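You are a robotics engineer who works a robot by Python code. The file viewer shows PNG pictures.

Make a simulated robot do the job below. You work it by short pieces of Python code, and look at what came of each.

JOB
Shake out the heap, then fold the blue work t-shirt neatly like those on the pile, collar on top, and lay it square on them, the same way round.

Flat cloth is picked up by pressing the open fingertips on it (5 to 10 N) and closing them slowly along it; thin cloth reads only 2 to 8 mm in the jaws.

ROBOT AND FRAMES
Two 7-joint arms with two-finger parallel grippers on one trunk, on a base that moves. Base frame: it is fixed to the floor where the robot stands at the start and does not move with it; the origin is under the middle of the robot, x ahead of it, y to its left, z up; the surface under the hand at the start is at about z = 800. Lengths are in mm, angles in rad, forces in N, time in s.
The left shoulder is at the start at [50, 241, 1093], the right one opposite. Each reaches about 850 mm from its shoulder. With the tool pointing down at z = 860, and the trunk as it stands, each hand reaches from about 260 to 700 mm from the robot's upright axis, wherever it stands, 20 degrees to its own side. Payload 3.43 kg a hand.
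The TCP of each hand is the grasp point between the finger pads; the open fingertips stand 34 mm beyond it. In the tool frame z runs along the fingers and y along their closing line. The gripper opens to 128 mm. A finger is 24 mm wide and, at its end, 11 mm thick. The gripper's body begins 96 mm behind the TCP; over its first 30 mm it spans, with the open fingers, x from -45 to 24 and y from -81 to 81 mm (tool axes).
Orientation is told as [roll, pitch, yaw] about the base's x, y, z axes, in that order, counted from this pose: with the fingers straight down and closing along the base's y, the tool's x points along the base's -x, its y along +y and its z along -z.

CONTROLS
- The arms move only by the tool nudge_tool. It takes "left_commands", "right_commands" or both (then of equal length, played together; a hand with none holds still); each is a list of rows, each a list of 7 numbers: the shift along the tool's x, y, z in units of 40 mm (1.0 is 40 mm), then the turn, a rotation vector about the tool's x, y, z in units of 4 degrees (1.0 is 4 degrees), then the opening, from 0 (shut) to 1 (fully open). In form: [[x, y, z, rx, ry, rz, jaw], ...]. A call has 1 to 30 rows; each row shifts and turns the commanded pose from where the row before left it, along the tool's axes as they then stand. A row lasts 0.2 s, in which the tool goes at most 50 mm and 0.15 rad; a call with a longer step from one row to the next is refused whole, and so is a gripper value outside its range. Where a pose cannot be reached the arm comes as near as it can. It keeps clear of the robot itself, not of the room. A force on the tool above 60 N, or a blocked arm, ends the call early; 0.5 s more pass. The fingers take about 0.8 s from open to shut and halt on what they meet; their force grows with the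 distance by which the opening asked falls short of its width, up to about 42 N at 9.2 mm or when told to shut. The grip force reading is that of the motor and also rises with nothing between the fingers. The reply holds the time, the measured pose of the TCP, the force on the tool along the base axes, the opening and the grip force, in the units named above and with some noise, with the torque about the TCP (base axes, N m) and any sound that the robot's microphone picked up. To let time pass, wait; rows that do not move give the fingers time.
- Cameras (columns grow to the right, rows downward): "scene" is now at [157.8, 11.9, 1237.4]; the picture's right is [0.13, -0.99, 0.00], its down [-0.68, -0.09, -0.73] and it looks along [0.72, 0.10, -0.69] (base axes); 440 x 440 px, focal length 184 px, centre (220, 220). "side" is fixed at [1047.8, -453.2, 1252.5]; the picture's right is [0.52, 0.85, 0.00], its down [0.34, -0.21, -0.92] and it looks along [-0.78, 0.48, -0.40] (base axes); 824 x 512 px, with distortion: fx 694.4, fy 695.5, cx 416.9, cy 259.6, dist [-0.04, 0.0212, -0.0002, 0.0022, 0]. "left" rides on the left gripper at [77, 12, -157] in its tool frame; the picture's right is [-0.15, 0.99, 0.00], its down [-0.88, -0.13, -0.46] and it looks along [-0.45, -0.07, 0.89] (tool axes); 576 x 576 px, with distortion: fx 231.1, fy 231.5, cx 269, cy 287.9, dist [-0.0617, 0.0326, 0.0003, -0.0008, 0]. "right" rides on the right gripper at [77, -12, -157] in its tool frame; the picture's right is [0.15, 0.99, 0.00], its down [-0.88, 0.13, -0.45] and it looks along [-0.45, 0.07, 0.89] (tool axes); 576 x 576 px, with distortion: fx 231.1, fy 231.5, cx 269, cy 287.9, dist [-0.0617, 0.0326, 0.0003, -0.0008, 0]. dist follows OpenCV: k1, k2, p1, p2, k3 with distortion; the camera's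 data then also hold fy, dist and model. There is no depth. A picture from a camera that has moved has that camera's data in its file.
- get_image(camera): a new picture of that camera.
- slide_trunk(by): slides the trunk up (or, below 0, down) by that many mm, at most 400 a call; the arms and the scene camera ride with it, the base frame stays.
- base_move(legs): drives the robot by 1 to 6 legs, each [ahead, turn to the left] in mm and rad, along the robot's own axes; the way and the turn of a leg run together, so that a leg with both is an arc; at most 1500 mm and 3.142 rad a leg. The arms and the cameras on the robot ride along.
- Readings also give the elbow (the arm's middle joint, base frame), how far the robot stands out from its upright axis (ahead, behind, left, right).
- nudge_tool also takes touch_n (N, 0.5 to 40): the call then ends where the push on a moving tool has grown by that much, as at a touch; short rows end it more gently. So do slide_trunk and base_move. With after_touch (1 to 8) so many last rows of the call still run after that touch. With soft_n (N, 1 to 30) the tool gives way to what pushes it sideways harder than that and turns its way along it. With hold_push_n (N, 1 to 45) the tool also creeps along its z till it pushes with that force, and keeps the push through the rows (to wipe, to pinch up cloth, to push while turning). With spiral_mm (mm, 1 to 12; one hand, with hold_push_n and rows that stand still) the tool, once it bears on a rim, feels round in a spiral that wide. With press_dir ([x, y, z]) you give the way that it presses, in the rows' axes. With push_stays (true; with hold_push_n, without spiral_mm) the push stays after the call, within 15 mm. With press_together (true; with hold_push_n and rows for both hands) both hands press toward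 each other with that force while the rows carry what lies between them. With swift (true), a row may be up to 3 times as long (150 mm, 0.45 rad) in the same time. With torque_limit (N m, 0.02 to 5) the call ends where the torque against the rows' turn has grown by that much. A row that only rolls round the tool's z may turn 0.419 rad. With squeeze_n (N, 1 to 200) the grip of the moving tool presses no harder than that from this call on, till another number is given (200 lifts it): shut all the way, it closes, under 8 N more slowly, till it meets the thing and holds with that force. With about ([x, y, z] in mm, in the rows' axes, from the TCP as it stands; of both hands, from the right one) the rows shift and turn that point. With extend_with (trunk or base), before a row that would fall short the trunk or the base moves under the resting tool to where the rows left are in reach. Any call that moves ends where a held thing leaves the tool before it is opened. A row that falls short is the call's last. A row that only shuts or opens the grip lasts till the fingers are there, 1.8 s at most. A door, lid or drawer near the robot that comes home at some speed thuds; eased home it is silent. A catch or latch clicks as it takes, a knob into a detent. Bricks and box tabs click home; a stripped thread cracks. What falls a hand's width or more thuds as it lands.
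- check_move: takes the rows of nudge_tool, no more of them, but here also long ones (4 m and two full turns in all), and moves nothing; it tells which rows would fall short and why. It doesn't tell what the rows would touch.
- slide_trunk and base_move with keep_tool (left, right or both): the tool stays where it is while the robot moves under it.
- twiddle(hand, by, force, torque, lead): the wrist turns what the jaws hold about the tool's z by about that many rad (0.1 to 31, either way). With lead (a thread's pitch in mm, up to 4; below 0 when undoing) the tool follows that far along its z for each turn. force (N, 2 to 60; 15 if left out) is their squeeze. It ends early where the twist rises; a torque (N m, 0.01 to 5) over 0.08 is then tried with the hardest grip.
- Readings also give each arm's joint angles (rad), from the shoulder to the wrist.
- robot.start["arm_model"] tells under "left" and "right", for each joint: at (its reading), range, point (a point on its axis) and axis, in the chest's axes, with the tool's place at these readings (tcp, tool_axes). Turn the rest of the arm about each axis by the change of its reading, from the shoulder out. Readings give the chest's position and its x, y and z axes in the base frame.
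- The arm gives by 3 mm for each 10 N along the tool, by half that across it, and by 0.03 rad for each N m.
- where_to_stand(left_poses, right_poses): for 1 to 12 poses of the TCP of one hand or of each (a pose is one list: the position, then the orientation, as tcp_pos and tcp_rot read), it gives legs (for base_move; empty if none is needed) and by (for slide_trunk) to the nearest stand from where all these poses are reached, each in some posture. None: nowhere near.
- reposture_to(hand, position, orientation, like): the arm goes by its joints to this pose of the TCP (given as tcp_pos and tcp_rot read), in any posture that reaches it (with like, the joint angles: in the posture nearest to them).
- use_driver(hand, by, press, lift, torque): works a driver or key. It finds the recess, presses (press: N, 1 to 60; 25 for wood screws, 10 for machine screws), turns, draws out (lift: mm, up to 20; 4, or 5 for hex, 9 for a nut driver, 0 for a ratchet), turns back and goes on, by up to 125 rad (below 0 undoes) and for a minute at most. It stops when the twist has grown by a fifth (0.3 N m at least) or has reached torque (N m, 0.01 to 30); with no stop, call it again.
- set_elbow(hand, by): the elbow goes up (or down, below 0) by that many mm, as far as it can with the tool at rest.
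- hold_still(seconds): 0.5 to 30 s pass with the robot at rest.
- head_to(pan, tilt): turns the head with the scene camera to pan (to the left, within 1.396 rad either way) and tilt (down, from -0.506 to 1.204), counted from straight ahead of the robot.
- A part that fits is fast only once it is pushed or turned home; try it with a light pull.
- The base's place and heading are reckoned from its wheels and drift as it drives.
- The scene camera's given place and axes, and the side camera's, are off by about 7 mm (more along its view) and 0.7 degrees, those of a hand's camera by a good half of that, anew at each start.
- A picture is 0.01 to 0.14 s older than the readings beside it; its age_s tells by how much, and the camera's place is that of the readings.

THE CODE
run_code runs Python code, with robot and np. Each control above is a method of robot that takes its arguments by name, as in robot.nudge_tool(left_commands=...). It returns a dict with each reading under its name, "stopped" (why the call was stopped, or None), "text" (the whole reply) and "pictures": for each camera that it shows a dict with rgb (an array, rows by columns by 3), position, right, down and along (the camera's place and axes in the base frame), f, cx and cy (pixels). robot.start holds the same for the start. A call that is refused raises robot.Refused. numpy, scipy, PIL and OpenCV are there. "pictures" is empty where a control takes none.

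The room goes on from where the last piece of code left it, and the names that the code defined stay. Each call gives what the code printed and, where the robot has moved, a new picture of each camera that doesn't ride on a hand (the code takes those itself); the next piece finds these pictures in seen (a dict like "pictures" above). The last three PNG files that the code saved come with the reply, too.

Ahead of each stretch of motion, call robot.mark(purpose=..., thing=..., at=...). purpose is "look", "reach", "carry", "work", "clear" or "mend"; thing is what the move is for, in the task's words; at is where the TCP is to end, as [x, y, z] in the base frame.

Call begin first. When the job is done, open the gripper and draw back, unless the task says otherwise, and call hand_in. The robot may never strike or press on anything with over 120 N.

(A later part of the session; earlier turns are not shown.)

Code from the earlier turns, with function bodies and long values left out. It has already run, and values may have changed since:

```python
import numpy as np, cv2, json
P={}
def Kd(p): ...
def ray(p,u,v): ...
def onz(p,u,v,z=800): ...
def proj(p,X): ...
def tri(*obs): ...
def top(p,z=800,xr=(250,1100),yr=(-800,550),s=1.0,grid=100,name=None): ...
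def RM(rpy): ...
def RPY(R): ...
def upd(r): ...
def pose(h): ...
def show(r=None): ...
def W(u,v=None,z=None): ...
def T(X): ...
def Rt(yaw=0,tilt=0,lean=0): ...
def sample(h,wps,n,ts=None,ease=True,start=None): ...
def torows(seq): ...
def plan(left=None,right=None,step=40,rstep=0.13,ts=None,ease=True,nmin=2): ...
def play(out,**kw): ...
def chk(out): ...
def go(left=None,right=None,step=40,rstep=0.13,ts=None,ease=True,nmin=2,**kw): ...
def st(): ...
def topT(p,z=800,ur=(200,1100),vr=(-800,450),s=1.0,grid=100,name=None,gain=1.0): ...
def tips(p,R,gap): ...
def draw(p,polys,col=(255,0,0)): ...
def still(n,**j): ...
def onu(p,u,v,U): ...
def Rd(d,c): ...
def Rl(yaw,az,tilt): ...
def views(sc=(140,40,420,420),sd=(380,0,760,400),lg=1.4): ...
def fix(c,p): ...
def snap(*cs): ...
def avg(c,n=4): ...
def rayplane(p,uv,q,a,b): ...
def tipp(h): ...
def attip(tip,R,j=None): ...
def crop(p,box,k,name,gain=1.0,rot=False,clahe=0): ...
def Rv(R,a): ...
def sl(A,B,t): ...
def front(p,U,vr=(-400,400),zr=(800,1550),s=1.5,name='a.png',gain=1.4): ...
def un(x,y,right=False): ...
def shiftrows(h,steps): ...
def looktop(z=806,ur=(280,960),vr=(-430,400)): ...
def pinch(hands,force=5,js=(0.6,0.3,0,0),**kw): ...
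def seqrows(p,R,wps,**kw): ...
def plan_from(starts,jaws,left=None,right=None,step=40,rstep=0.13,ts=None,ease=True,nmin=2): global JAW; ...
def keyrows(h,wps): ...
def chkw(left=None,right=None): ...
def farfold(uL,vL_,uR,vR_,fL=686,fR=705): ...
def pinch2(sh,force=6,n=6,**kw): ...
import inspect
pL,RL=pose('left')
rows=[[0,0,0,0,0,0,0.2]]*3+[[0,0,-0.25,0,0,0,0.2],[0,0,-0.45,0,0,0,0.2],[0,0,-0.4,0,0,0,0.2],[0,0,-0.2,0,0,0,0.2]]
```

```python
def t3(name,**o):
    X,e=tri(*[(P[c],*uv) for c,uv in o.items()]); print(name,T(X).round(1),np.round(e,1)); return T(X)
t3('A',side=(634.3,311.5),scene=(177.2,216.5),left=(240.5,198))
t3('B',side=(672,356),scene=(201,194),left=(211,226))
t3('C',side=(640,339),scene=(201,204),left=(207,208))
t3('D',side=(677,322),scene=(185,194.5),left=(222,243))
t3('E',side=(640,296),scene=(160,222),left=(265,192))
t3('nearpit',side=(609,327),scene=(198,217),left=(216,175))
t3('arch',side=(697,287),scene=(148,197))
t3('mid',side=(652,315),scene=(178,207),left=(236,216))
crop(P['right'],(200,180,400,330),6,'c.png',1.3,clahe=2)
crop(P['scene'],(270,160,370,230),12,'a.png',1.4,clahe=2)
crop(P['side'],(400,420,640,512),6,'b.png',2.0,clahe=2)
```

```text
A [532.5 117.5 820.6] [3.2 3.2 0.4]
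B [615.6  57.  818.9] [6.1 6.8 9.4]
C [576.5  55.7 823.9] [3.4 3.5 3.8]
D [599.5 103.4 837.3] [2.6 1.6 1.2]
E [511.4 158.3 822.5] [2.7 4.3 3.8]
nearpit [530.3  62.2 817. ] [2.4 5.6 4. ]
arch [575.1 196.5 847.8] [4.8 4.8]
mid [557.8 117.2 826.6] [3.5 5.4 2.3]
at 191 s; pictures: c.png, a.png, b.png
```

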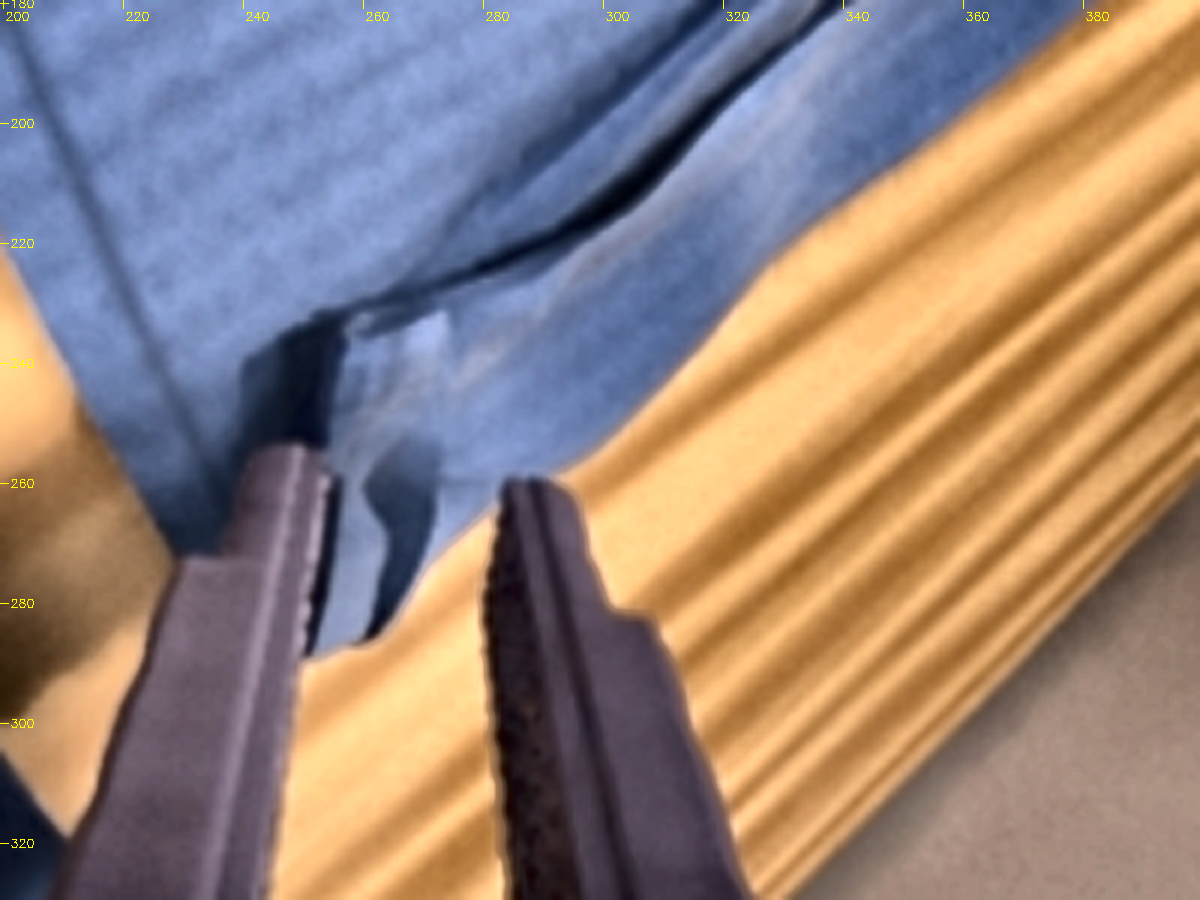

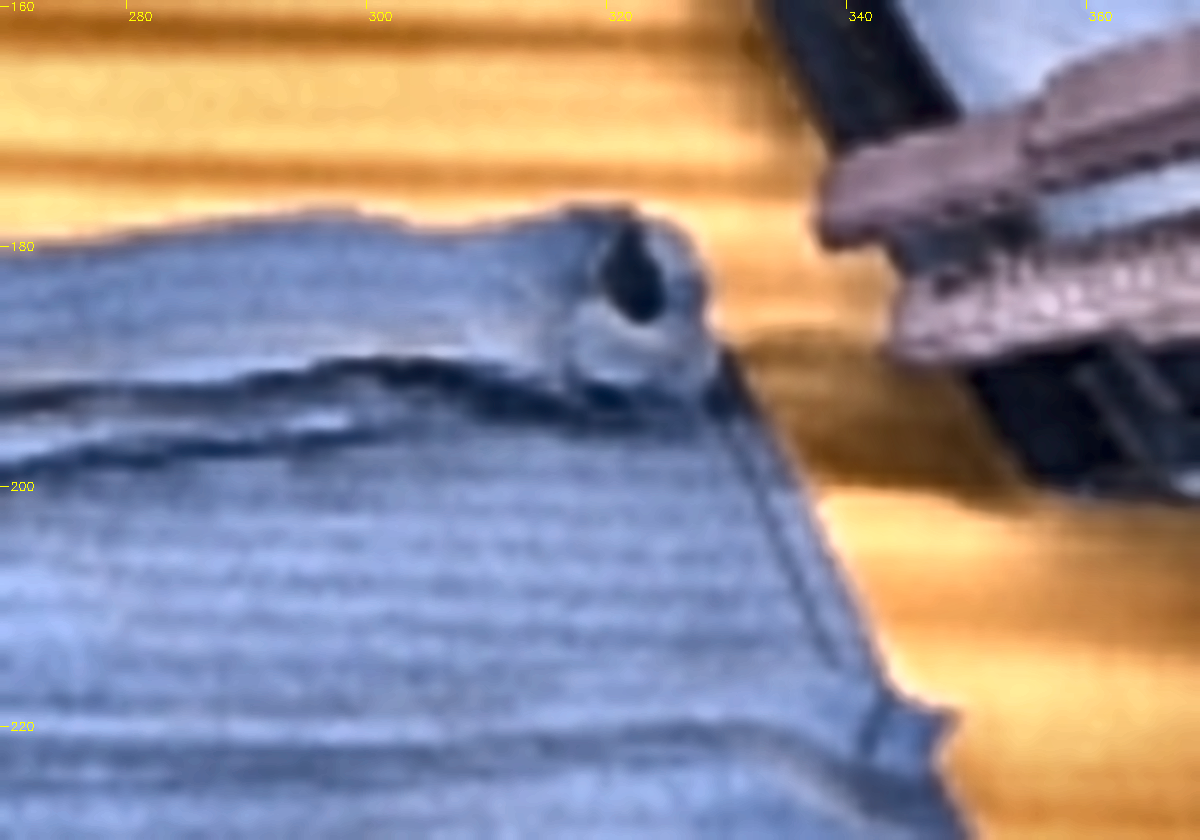

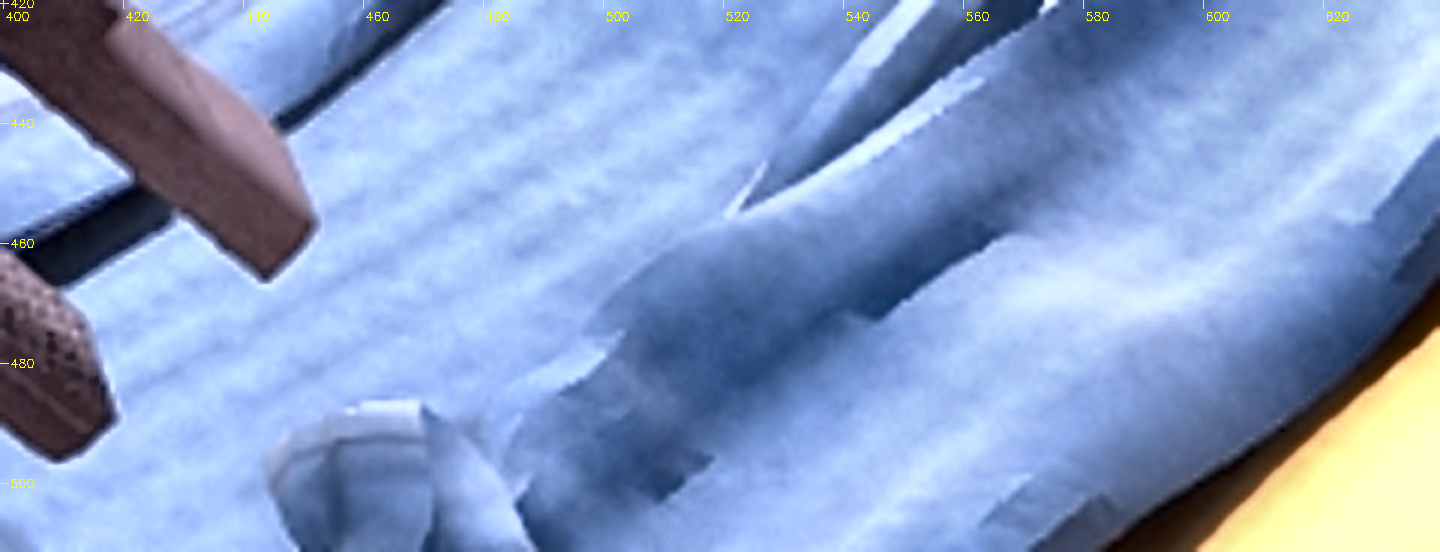

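```python
t3('hemcorner',side=(470,487),right=(273,231))
t3('hemcorner',side=(470,487),scene=(317,186))
t3('hem2',side=(444,497),right=(255,237),scene=(328,186))
t3('hem3',side=(456,488),right=(258,233))
t3('edge',side=(520,456),right=(312,190))
for uv in [(250,289),(262,286),(283,264),(297,258),(328,224),(375,184)]: print(uv,T(onz(P['right'],*uv,808)).round())
for uv in [(250,289),(228,272),(200,221)]: print(uv,T(onz(P['right'],*uv,804)).round())
topT(P['right'],z=815,ur=(520,760),vr=(-380,-100),s=4,grid=20,name='c.png',gain=1.4)
topT(P['side'],z=815,ur=(380,760),vr=(-340,360),s=2,grid=50,name='b.png',gain=2)
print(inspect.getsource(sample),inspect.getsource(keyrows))
```

```text
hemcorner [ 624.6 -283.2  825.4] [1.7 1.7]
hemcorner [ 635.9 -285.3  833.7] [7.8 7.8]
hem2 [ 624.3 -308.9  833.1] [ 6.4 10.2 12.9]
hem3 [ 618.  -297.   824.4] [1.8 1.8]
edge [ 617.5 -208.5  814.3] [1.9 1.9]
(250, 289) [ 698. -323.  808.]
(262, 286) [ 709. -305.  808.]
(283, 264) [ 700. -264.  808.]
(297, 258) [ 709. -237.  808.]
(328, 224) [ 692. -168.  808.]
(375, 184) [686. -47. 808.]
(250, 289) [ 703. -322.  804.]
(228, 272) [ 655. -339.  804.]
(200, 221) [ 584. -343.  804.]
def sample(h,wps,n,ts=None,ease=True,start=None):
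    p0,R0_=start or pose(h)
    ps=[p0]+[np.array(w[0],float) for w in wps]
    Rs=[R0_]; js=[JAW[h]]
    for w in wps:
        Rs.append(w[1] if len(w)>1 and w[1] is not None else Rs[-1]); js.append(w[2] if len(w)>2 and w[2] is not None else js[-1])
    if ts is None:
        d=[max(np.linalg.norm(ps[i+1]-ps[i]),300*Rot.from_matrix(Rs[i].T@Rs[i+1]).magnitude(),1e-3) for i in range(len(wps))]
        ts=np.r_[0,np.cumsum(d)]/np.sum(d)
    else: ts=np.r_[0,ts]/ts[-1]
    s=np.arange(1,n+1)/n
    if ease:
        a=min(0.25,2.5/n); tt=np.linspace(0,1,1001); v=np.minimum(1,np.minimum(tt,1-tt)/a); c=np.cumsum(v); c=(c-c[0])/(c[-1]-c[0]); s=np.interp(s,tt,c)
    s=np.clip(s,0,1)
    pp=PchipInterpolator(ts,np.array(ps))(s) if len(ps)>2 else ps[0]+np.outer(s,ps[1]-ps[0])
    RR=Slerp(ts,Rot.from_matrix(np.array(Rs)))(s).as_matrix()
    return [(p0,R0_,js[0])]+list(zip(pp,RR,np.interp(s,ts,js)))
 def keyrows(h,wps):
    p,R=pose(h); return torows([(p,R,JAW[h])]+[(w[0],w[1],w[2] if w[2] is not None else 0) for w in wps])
at 191 s; pictures: c.png, b.png
```

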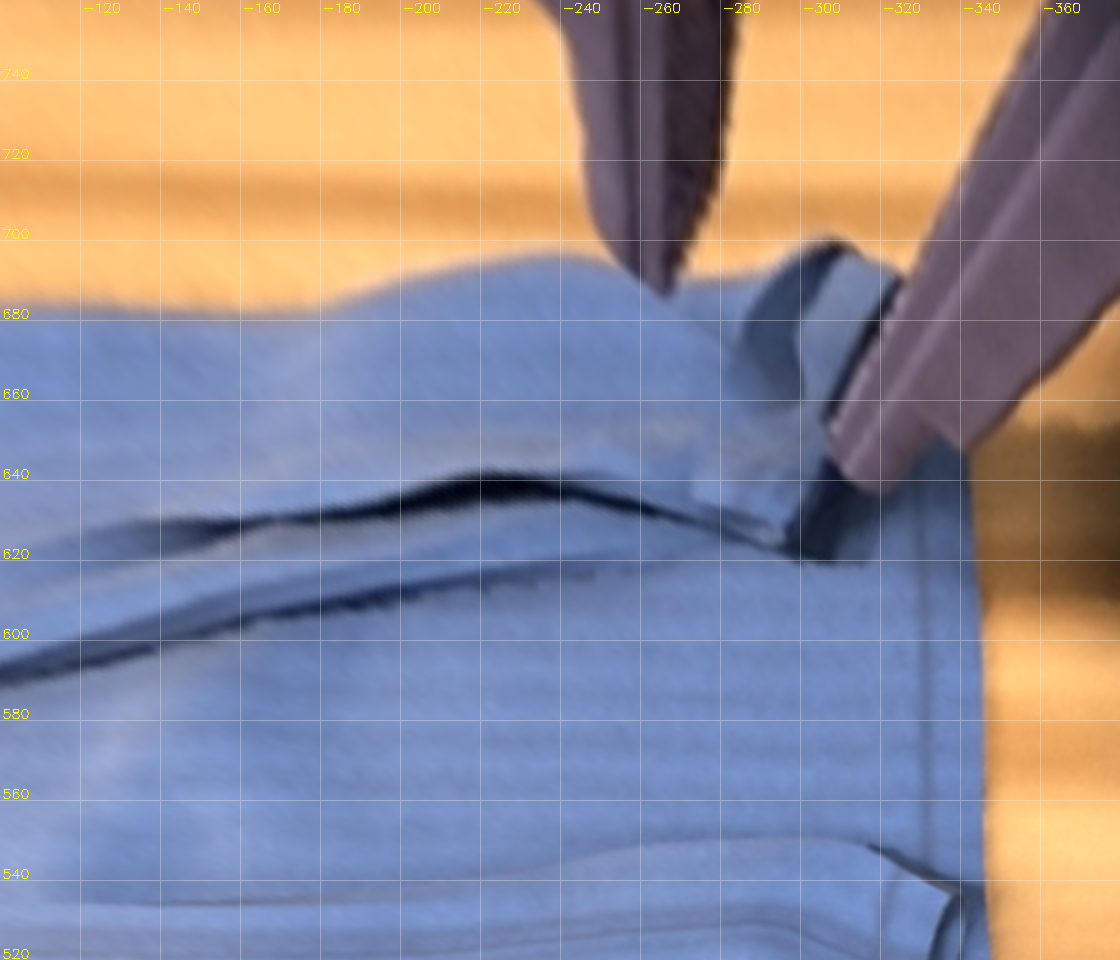

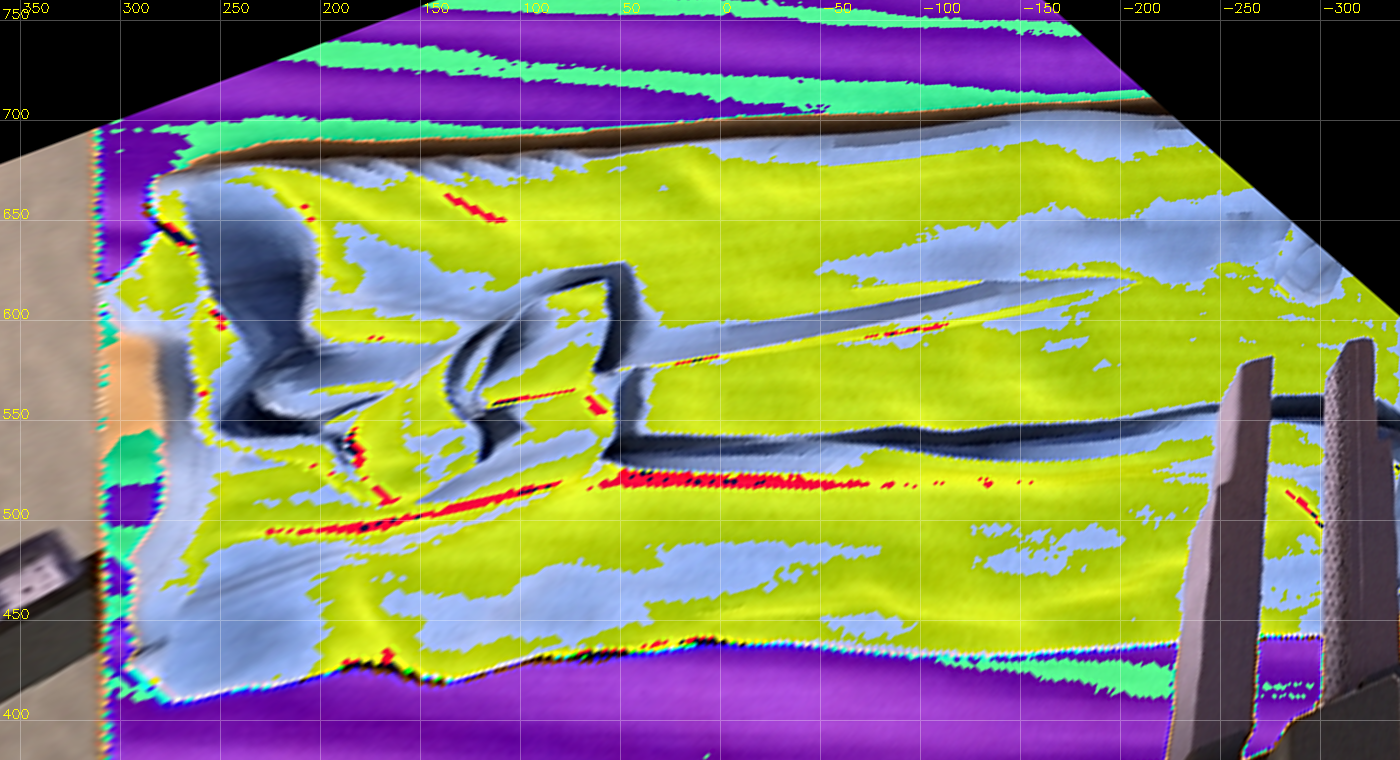

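```python
RLb=Rt(-8,28,0); pR,RR=pose('right')
wl=[attip(W(610,150,872),sl(pose('left')[1],RLb,0.7),0.3),attip(W(648,98,850),RLb,0.31),attip(W(640,98,827),RLb,0.31),attip(W(560,112,826),RLb,0.31),attip(W(478,136,826),RLb,0.31),attip(W(462,142,862),RLb,0.31)]
wr=[attip(W(660,-262,868),RR,0.2),attip(W(682,-222,850),RR,0.2),attip(W(680,-226,830),RR,0.2),attip(W(662,-275,829),RR,0.2),attip(W(645,-335,828),RR,0.2),attip(W(638,-345,862),RR,0.2)]
print(chkw(wl,wr))
ts=np.array([1.3,2.0,2.5,3.5,4.5,5.1])
o=plan(wl,wr,step=30,ts=ts,nmin=26); r=chk(o)
```

```text
left hand would fall short: row 6 (row 6: joint 4 at its end (1 is at the shoulder); short by 30.0 mm and 0.0 rad; the last pose is in reach with the trunk moved by -100.0 mm; with extend_with the robot looks for a place from which the rows are in reach)
False
26 rows: left hand would fall short: row 23, 24 (row 23: joint 4 at its end (1 is at the shoulder); short by 6.0 mm and 0.0 rad; the last pose is in reach with the trunk moved by -100.0 mm; with extend_with the robot looks for a place from which the rows are in reach)
at 191 s; pictures: scene, side
```

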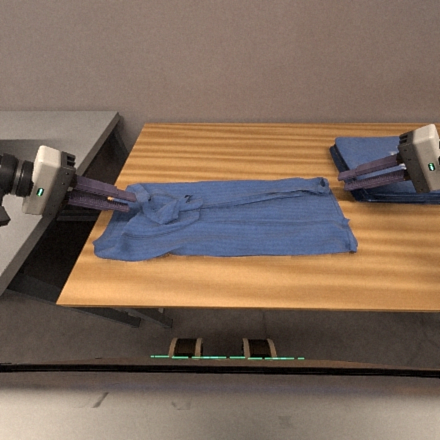

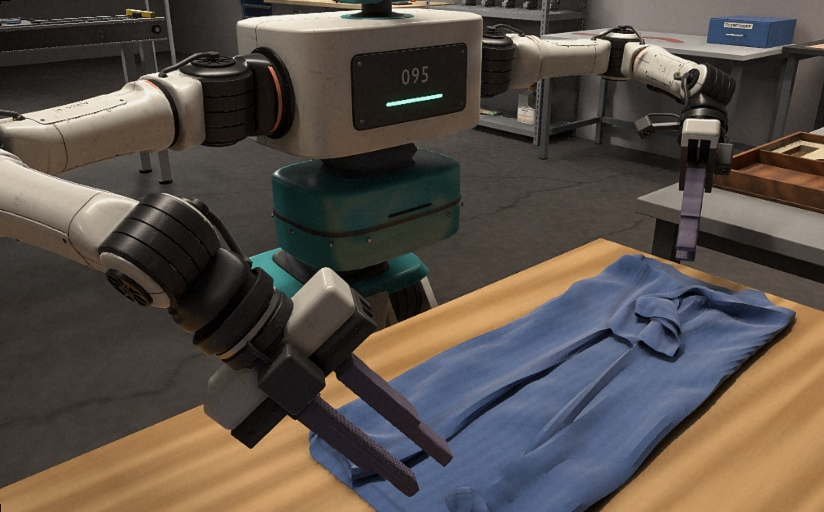

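```python
wl=[attip(W(610,150,872),sl(pose('left')[1],RLb,0.7),0.3),attip(W(648,98,850),RLb,0.31),attip(W(640,98,827),RLb,0.31),attip(W(560,112,825),Rt(-8,20),0.31),attip(W(478,136,824),Rt(-8,12),0.31),attip(W(462,142,864),Rt(-8,10),0.31)]
if chkw(wl,wr):
    o=plan(wl,wr,step=30,ts=ts,nmin=26)
    robot.mark(purpose='work',thing='smooth the far sleeve and hem of the blue work t-shirt',at=list(map(float,wl[-1][0])))
    play(o); st()
    looktop(808,(350,800),(-430,400))
    crop(P['side'],(300,180,820,512),3,'b.png',2.0,clahe=2)
```

```text
every row is in reach
left uvz [456.  142.9 898. ] dir [ 0.17 -0.03 -0.98] close [ 0.14  0.99 -0.  ] F [-1.  -0.4 -1. ] gap 38.9 gf 0.1 q [1.74, 0.803, -1.58, 2.269, -1.578, 1.536, -1.822]
right uvz [ 624.1 -363.5  886.9] dir [ 0.39  0.55 -0.74] close [0.32 0.67 0.67] F [ 0.7 -0.8  0.8] gap 25.7 gf 0.0 q [1.443, 1.33, -1.487, 1.559, -1.051, 1.004, -2.588]
t 196.5 base [90.8, 11.7, 0.186] chest [89.0, 8.7, 1085.3] stopped None
at 197 s; pictures: scene, side, a.png, c.png, b.png
```

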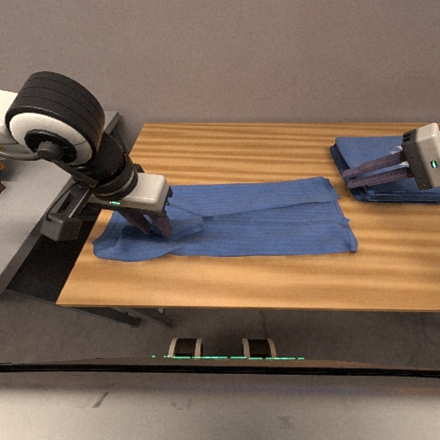

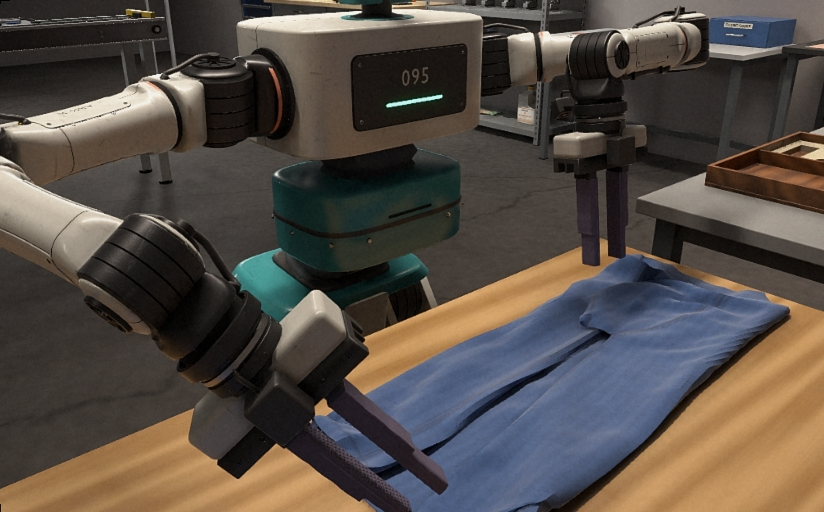

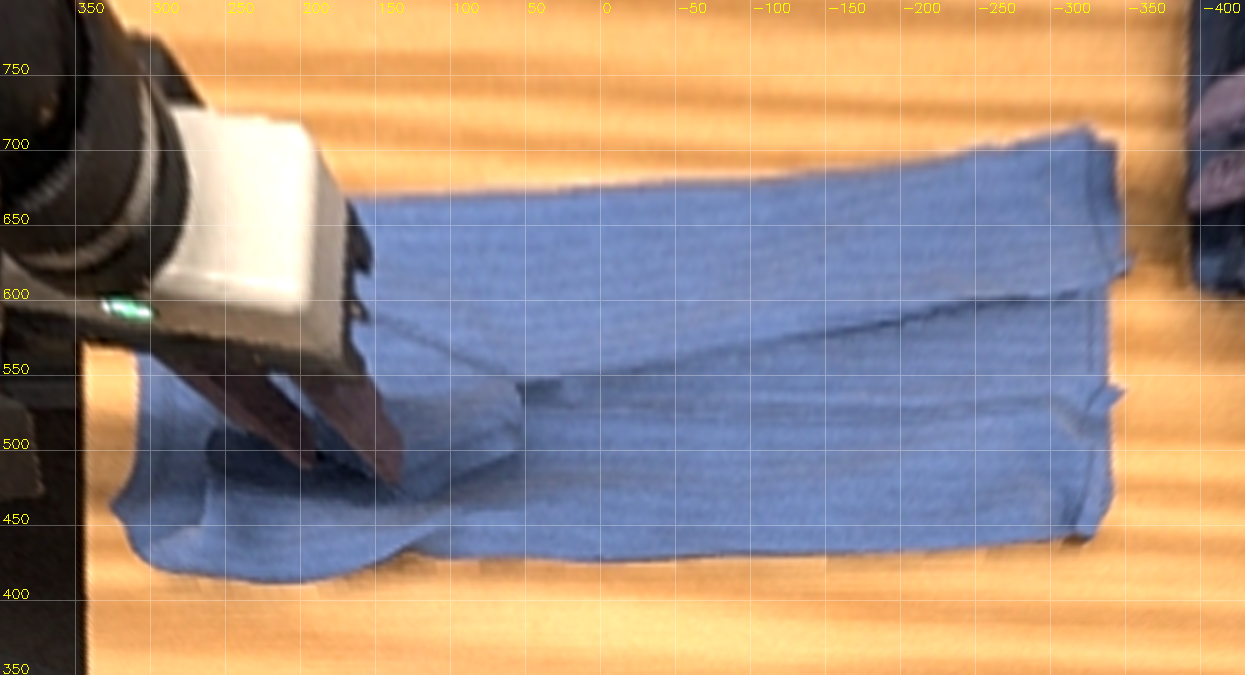

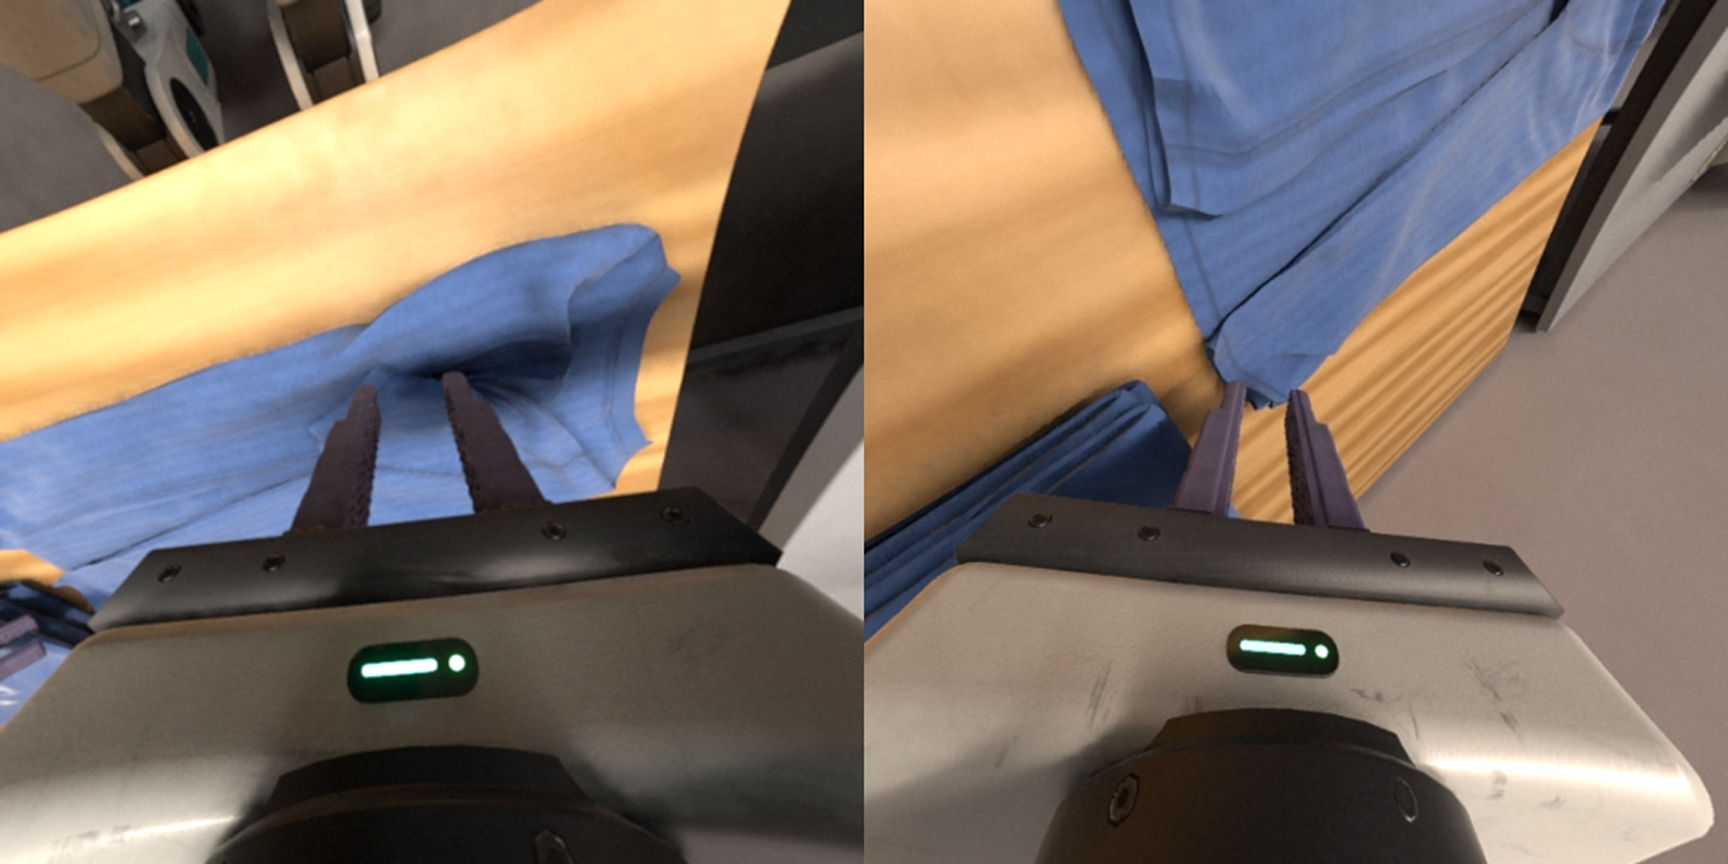

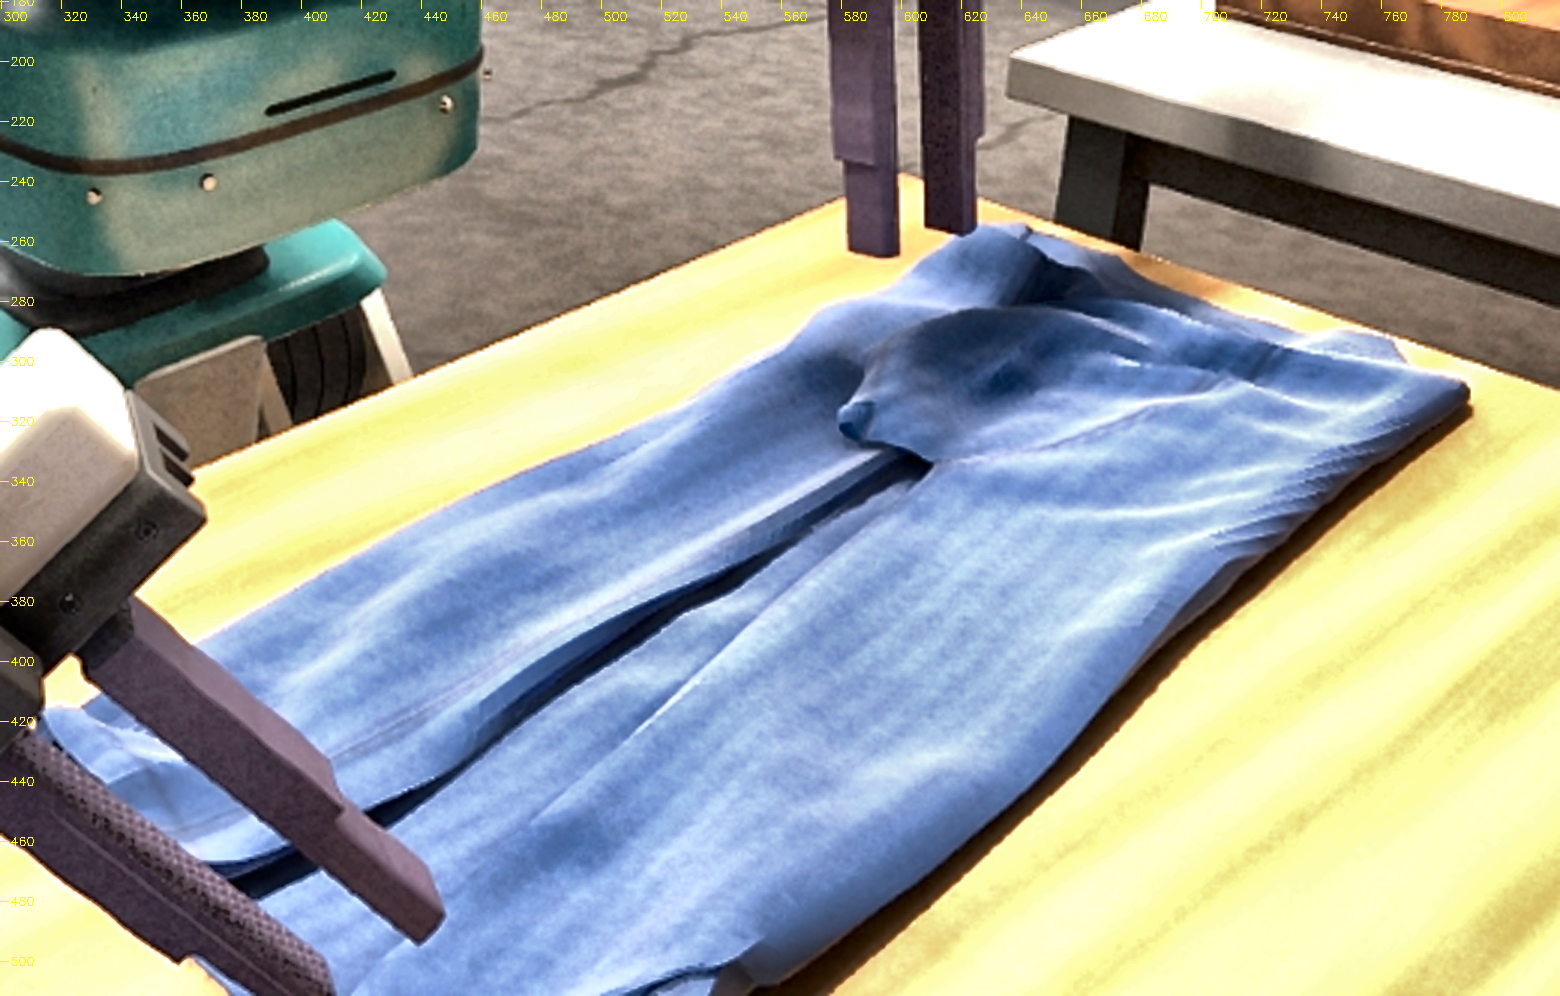

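```python
for c in ['scene','side','left']: avg(c,8)
crop(P['side'],(540,240,800,375),6,'b.png',2.0,clahe=2)
crop(P['left'],(170,130,470,350),5,'c.png',1.3,clahe=3)
crop(P['scene'],(80,170,230,270),9,'a.png',1.5,clahe=3)
```

```text
at 197 s; pictures: b.png, c.png, a.png
```

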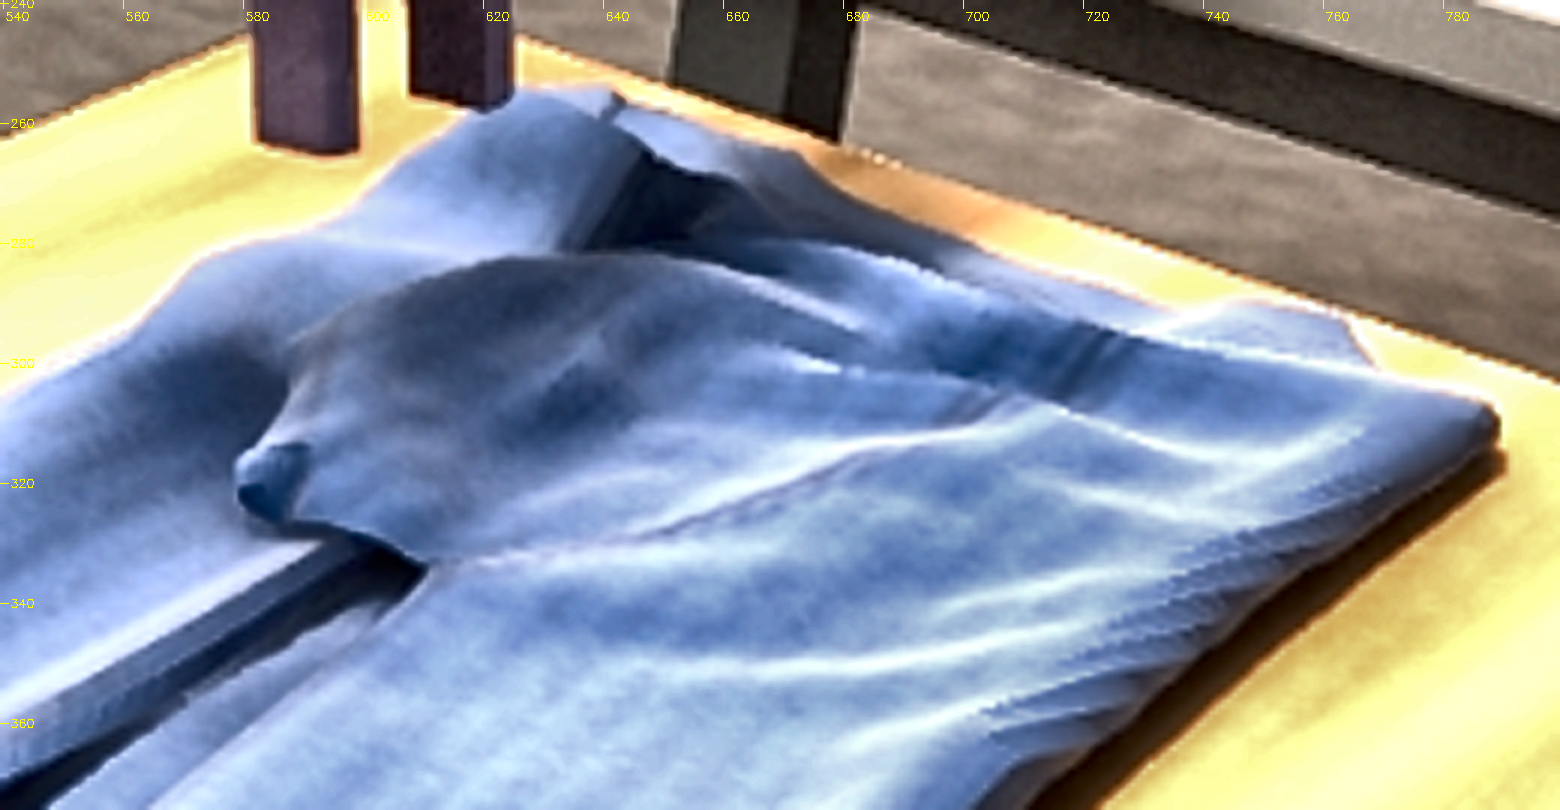

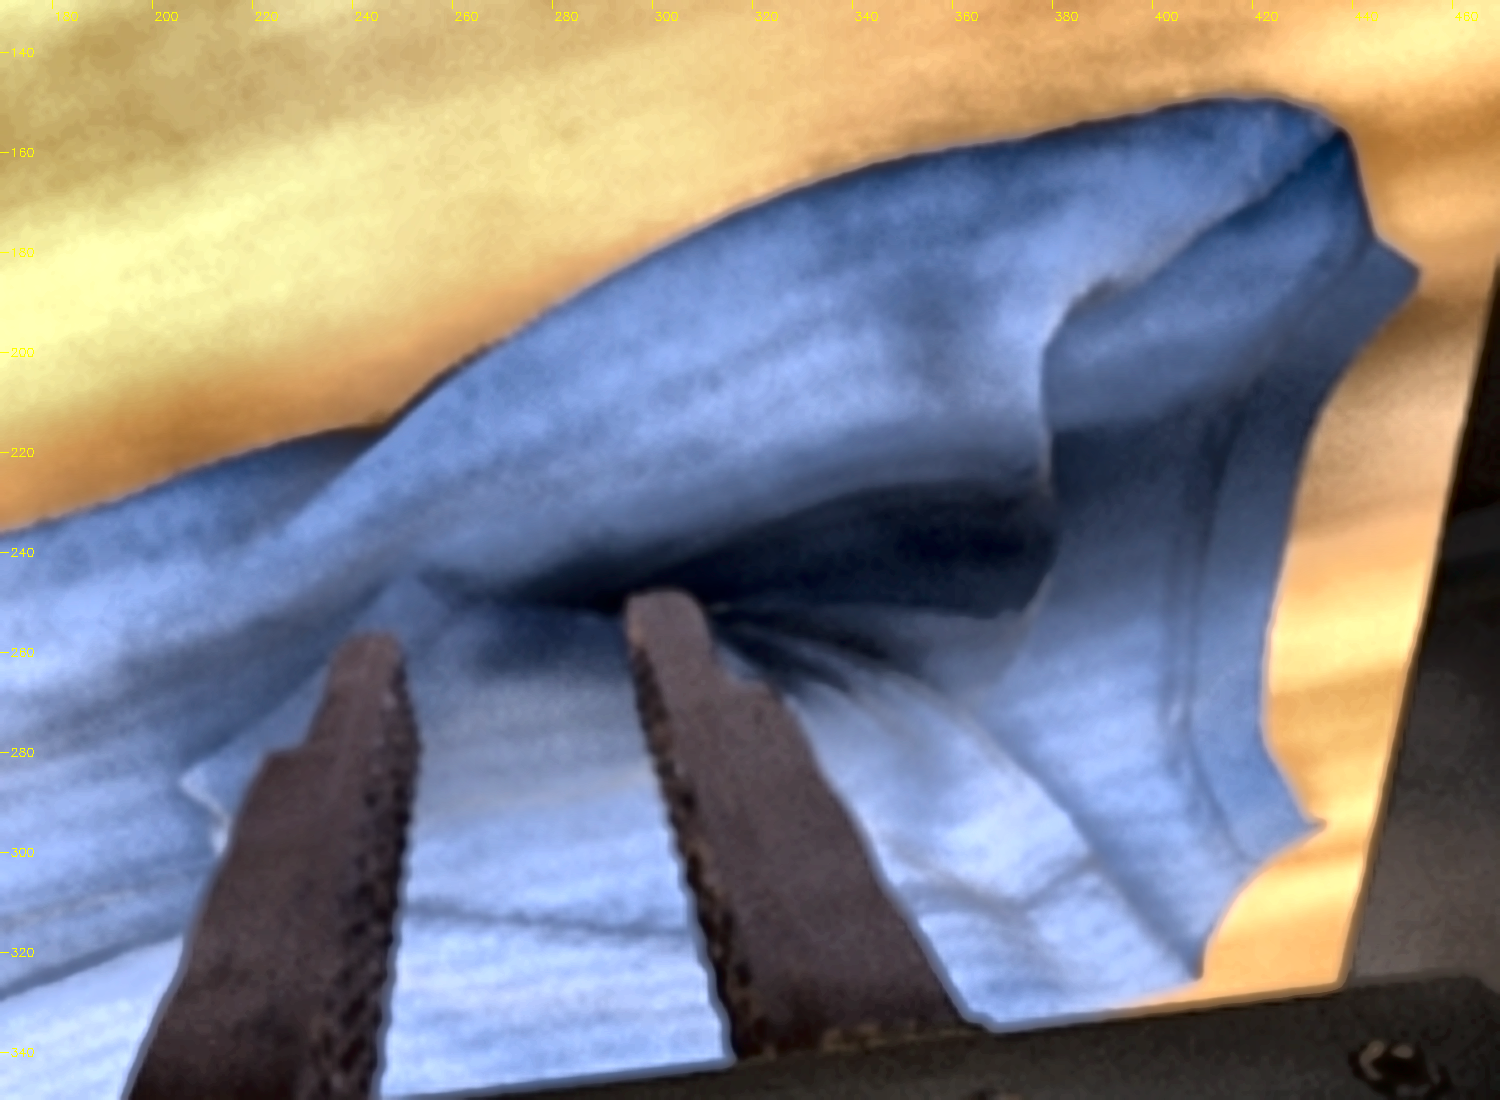

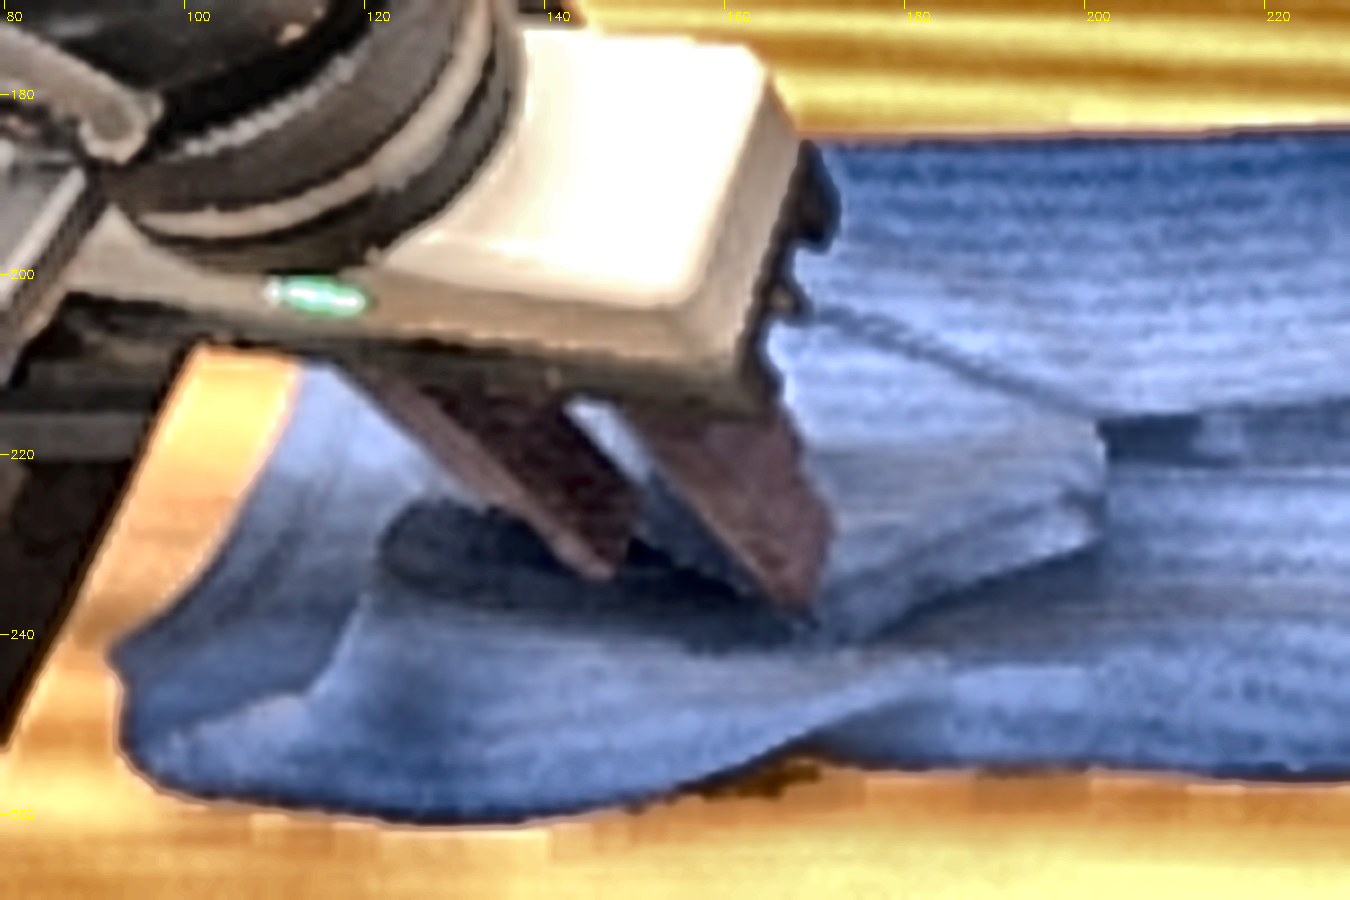

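```python
t3('ridge',side=(648,265),left=(378,222),scene=(119,240))
t3('cuffB',side=(579,317),left=(206,285),scene=(201,228))
t3('farpit',side=(610,334),scene=(202,216))
t3('farcorner',side=(788,309),left=(410,325))
t3('nearneck',side=(654,260),left=(454,184),scene=(91,242))
t3('farneck',side=(763,293),left=(435,295))
for U in(485,495,505,515): print(U,onu(P['side'],635,282,U).round(),onu(P['side'],610,286,U).round())
print('hem')
for uv in [(357.5,241),(356,251),(348,219),(333,190),(328,179),(322,177)]: print(uv,T(onz(P['scene'],*uv,806)).round())
avg('right',6)
topT(P['right'],z=806,ur=(400,760),vr=(-420,-120),s=3,grid=20,name='c.png',gain=1.4)
topT(P['left'],z=808,ur=(380,720),vr=(0,380),s=3,grid=20,name='b.png',gain=1.4)
topT(P['scene'],z=808,ur=(400,760),vr=(-420,-120),s=3,grid=20,name='a.png',gain=1.4)
```

```text
ridge [465.  251.3 822. ] [1.2 3.6 4.3]
cuffB [493.2  51.1 819.5] [3.  2.3 4.9]
farpit [539.7  52.8 813.5] [2.4 2.4]
farcorner [656.4 300.1 807.3] [0.5 0.5]
nearneck [450.2 315.7 816. ] [13.4  7.2  6.8]
farneck [608.5 332.  803.4] [0.9 0.9]
485 [485. 188. 822.] [485. 124. 836.]
495 [495. 170. 831.] [495. 108. 845.]
505 [505. 153. 840.] [505.  92. 854.]
515 [515. 135. 850.] [515.  76. 863.]
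hem
(357.5, 241) [ 471. -344.  806.]
(356, 251) [ 443. -329.  806.]
(348, 219) [ 541. -347.  806.]
(333, 190) [ 653. -344.  806.]
(328, 179) [ 703. -345.  806.]
(322, 177) [ 713. -328.  806.]
at 197 s; pictures: c.png, b.png, a.png
```

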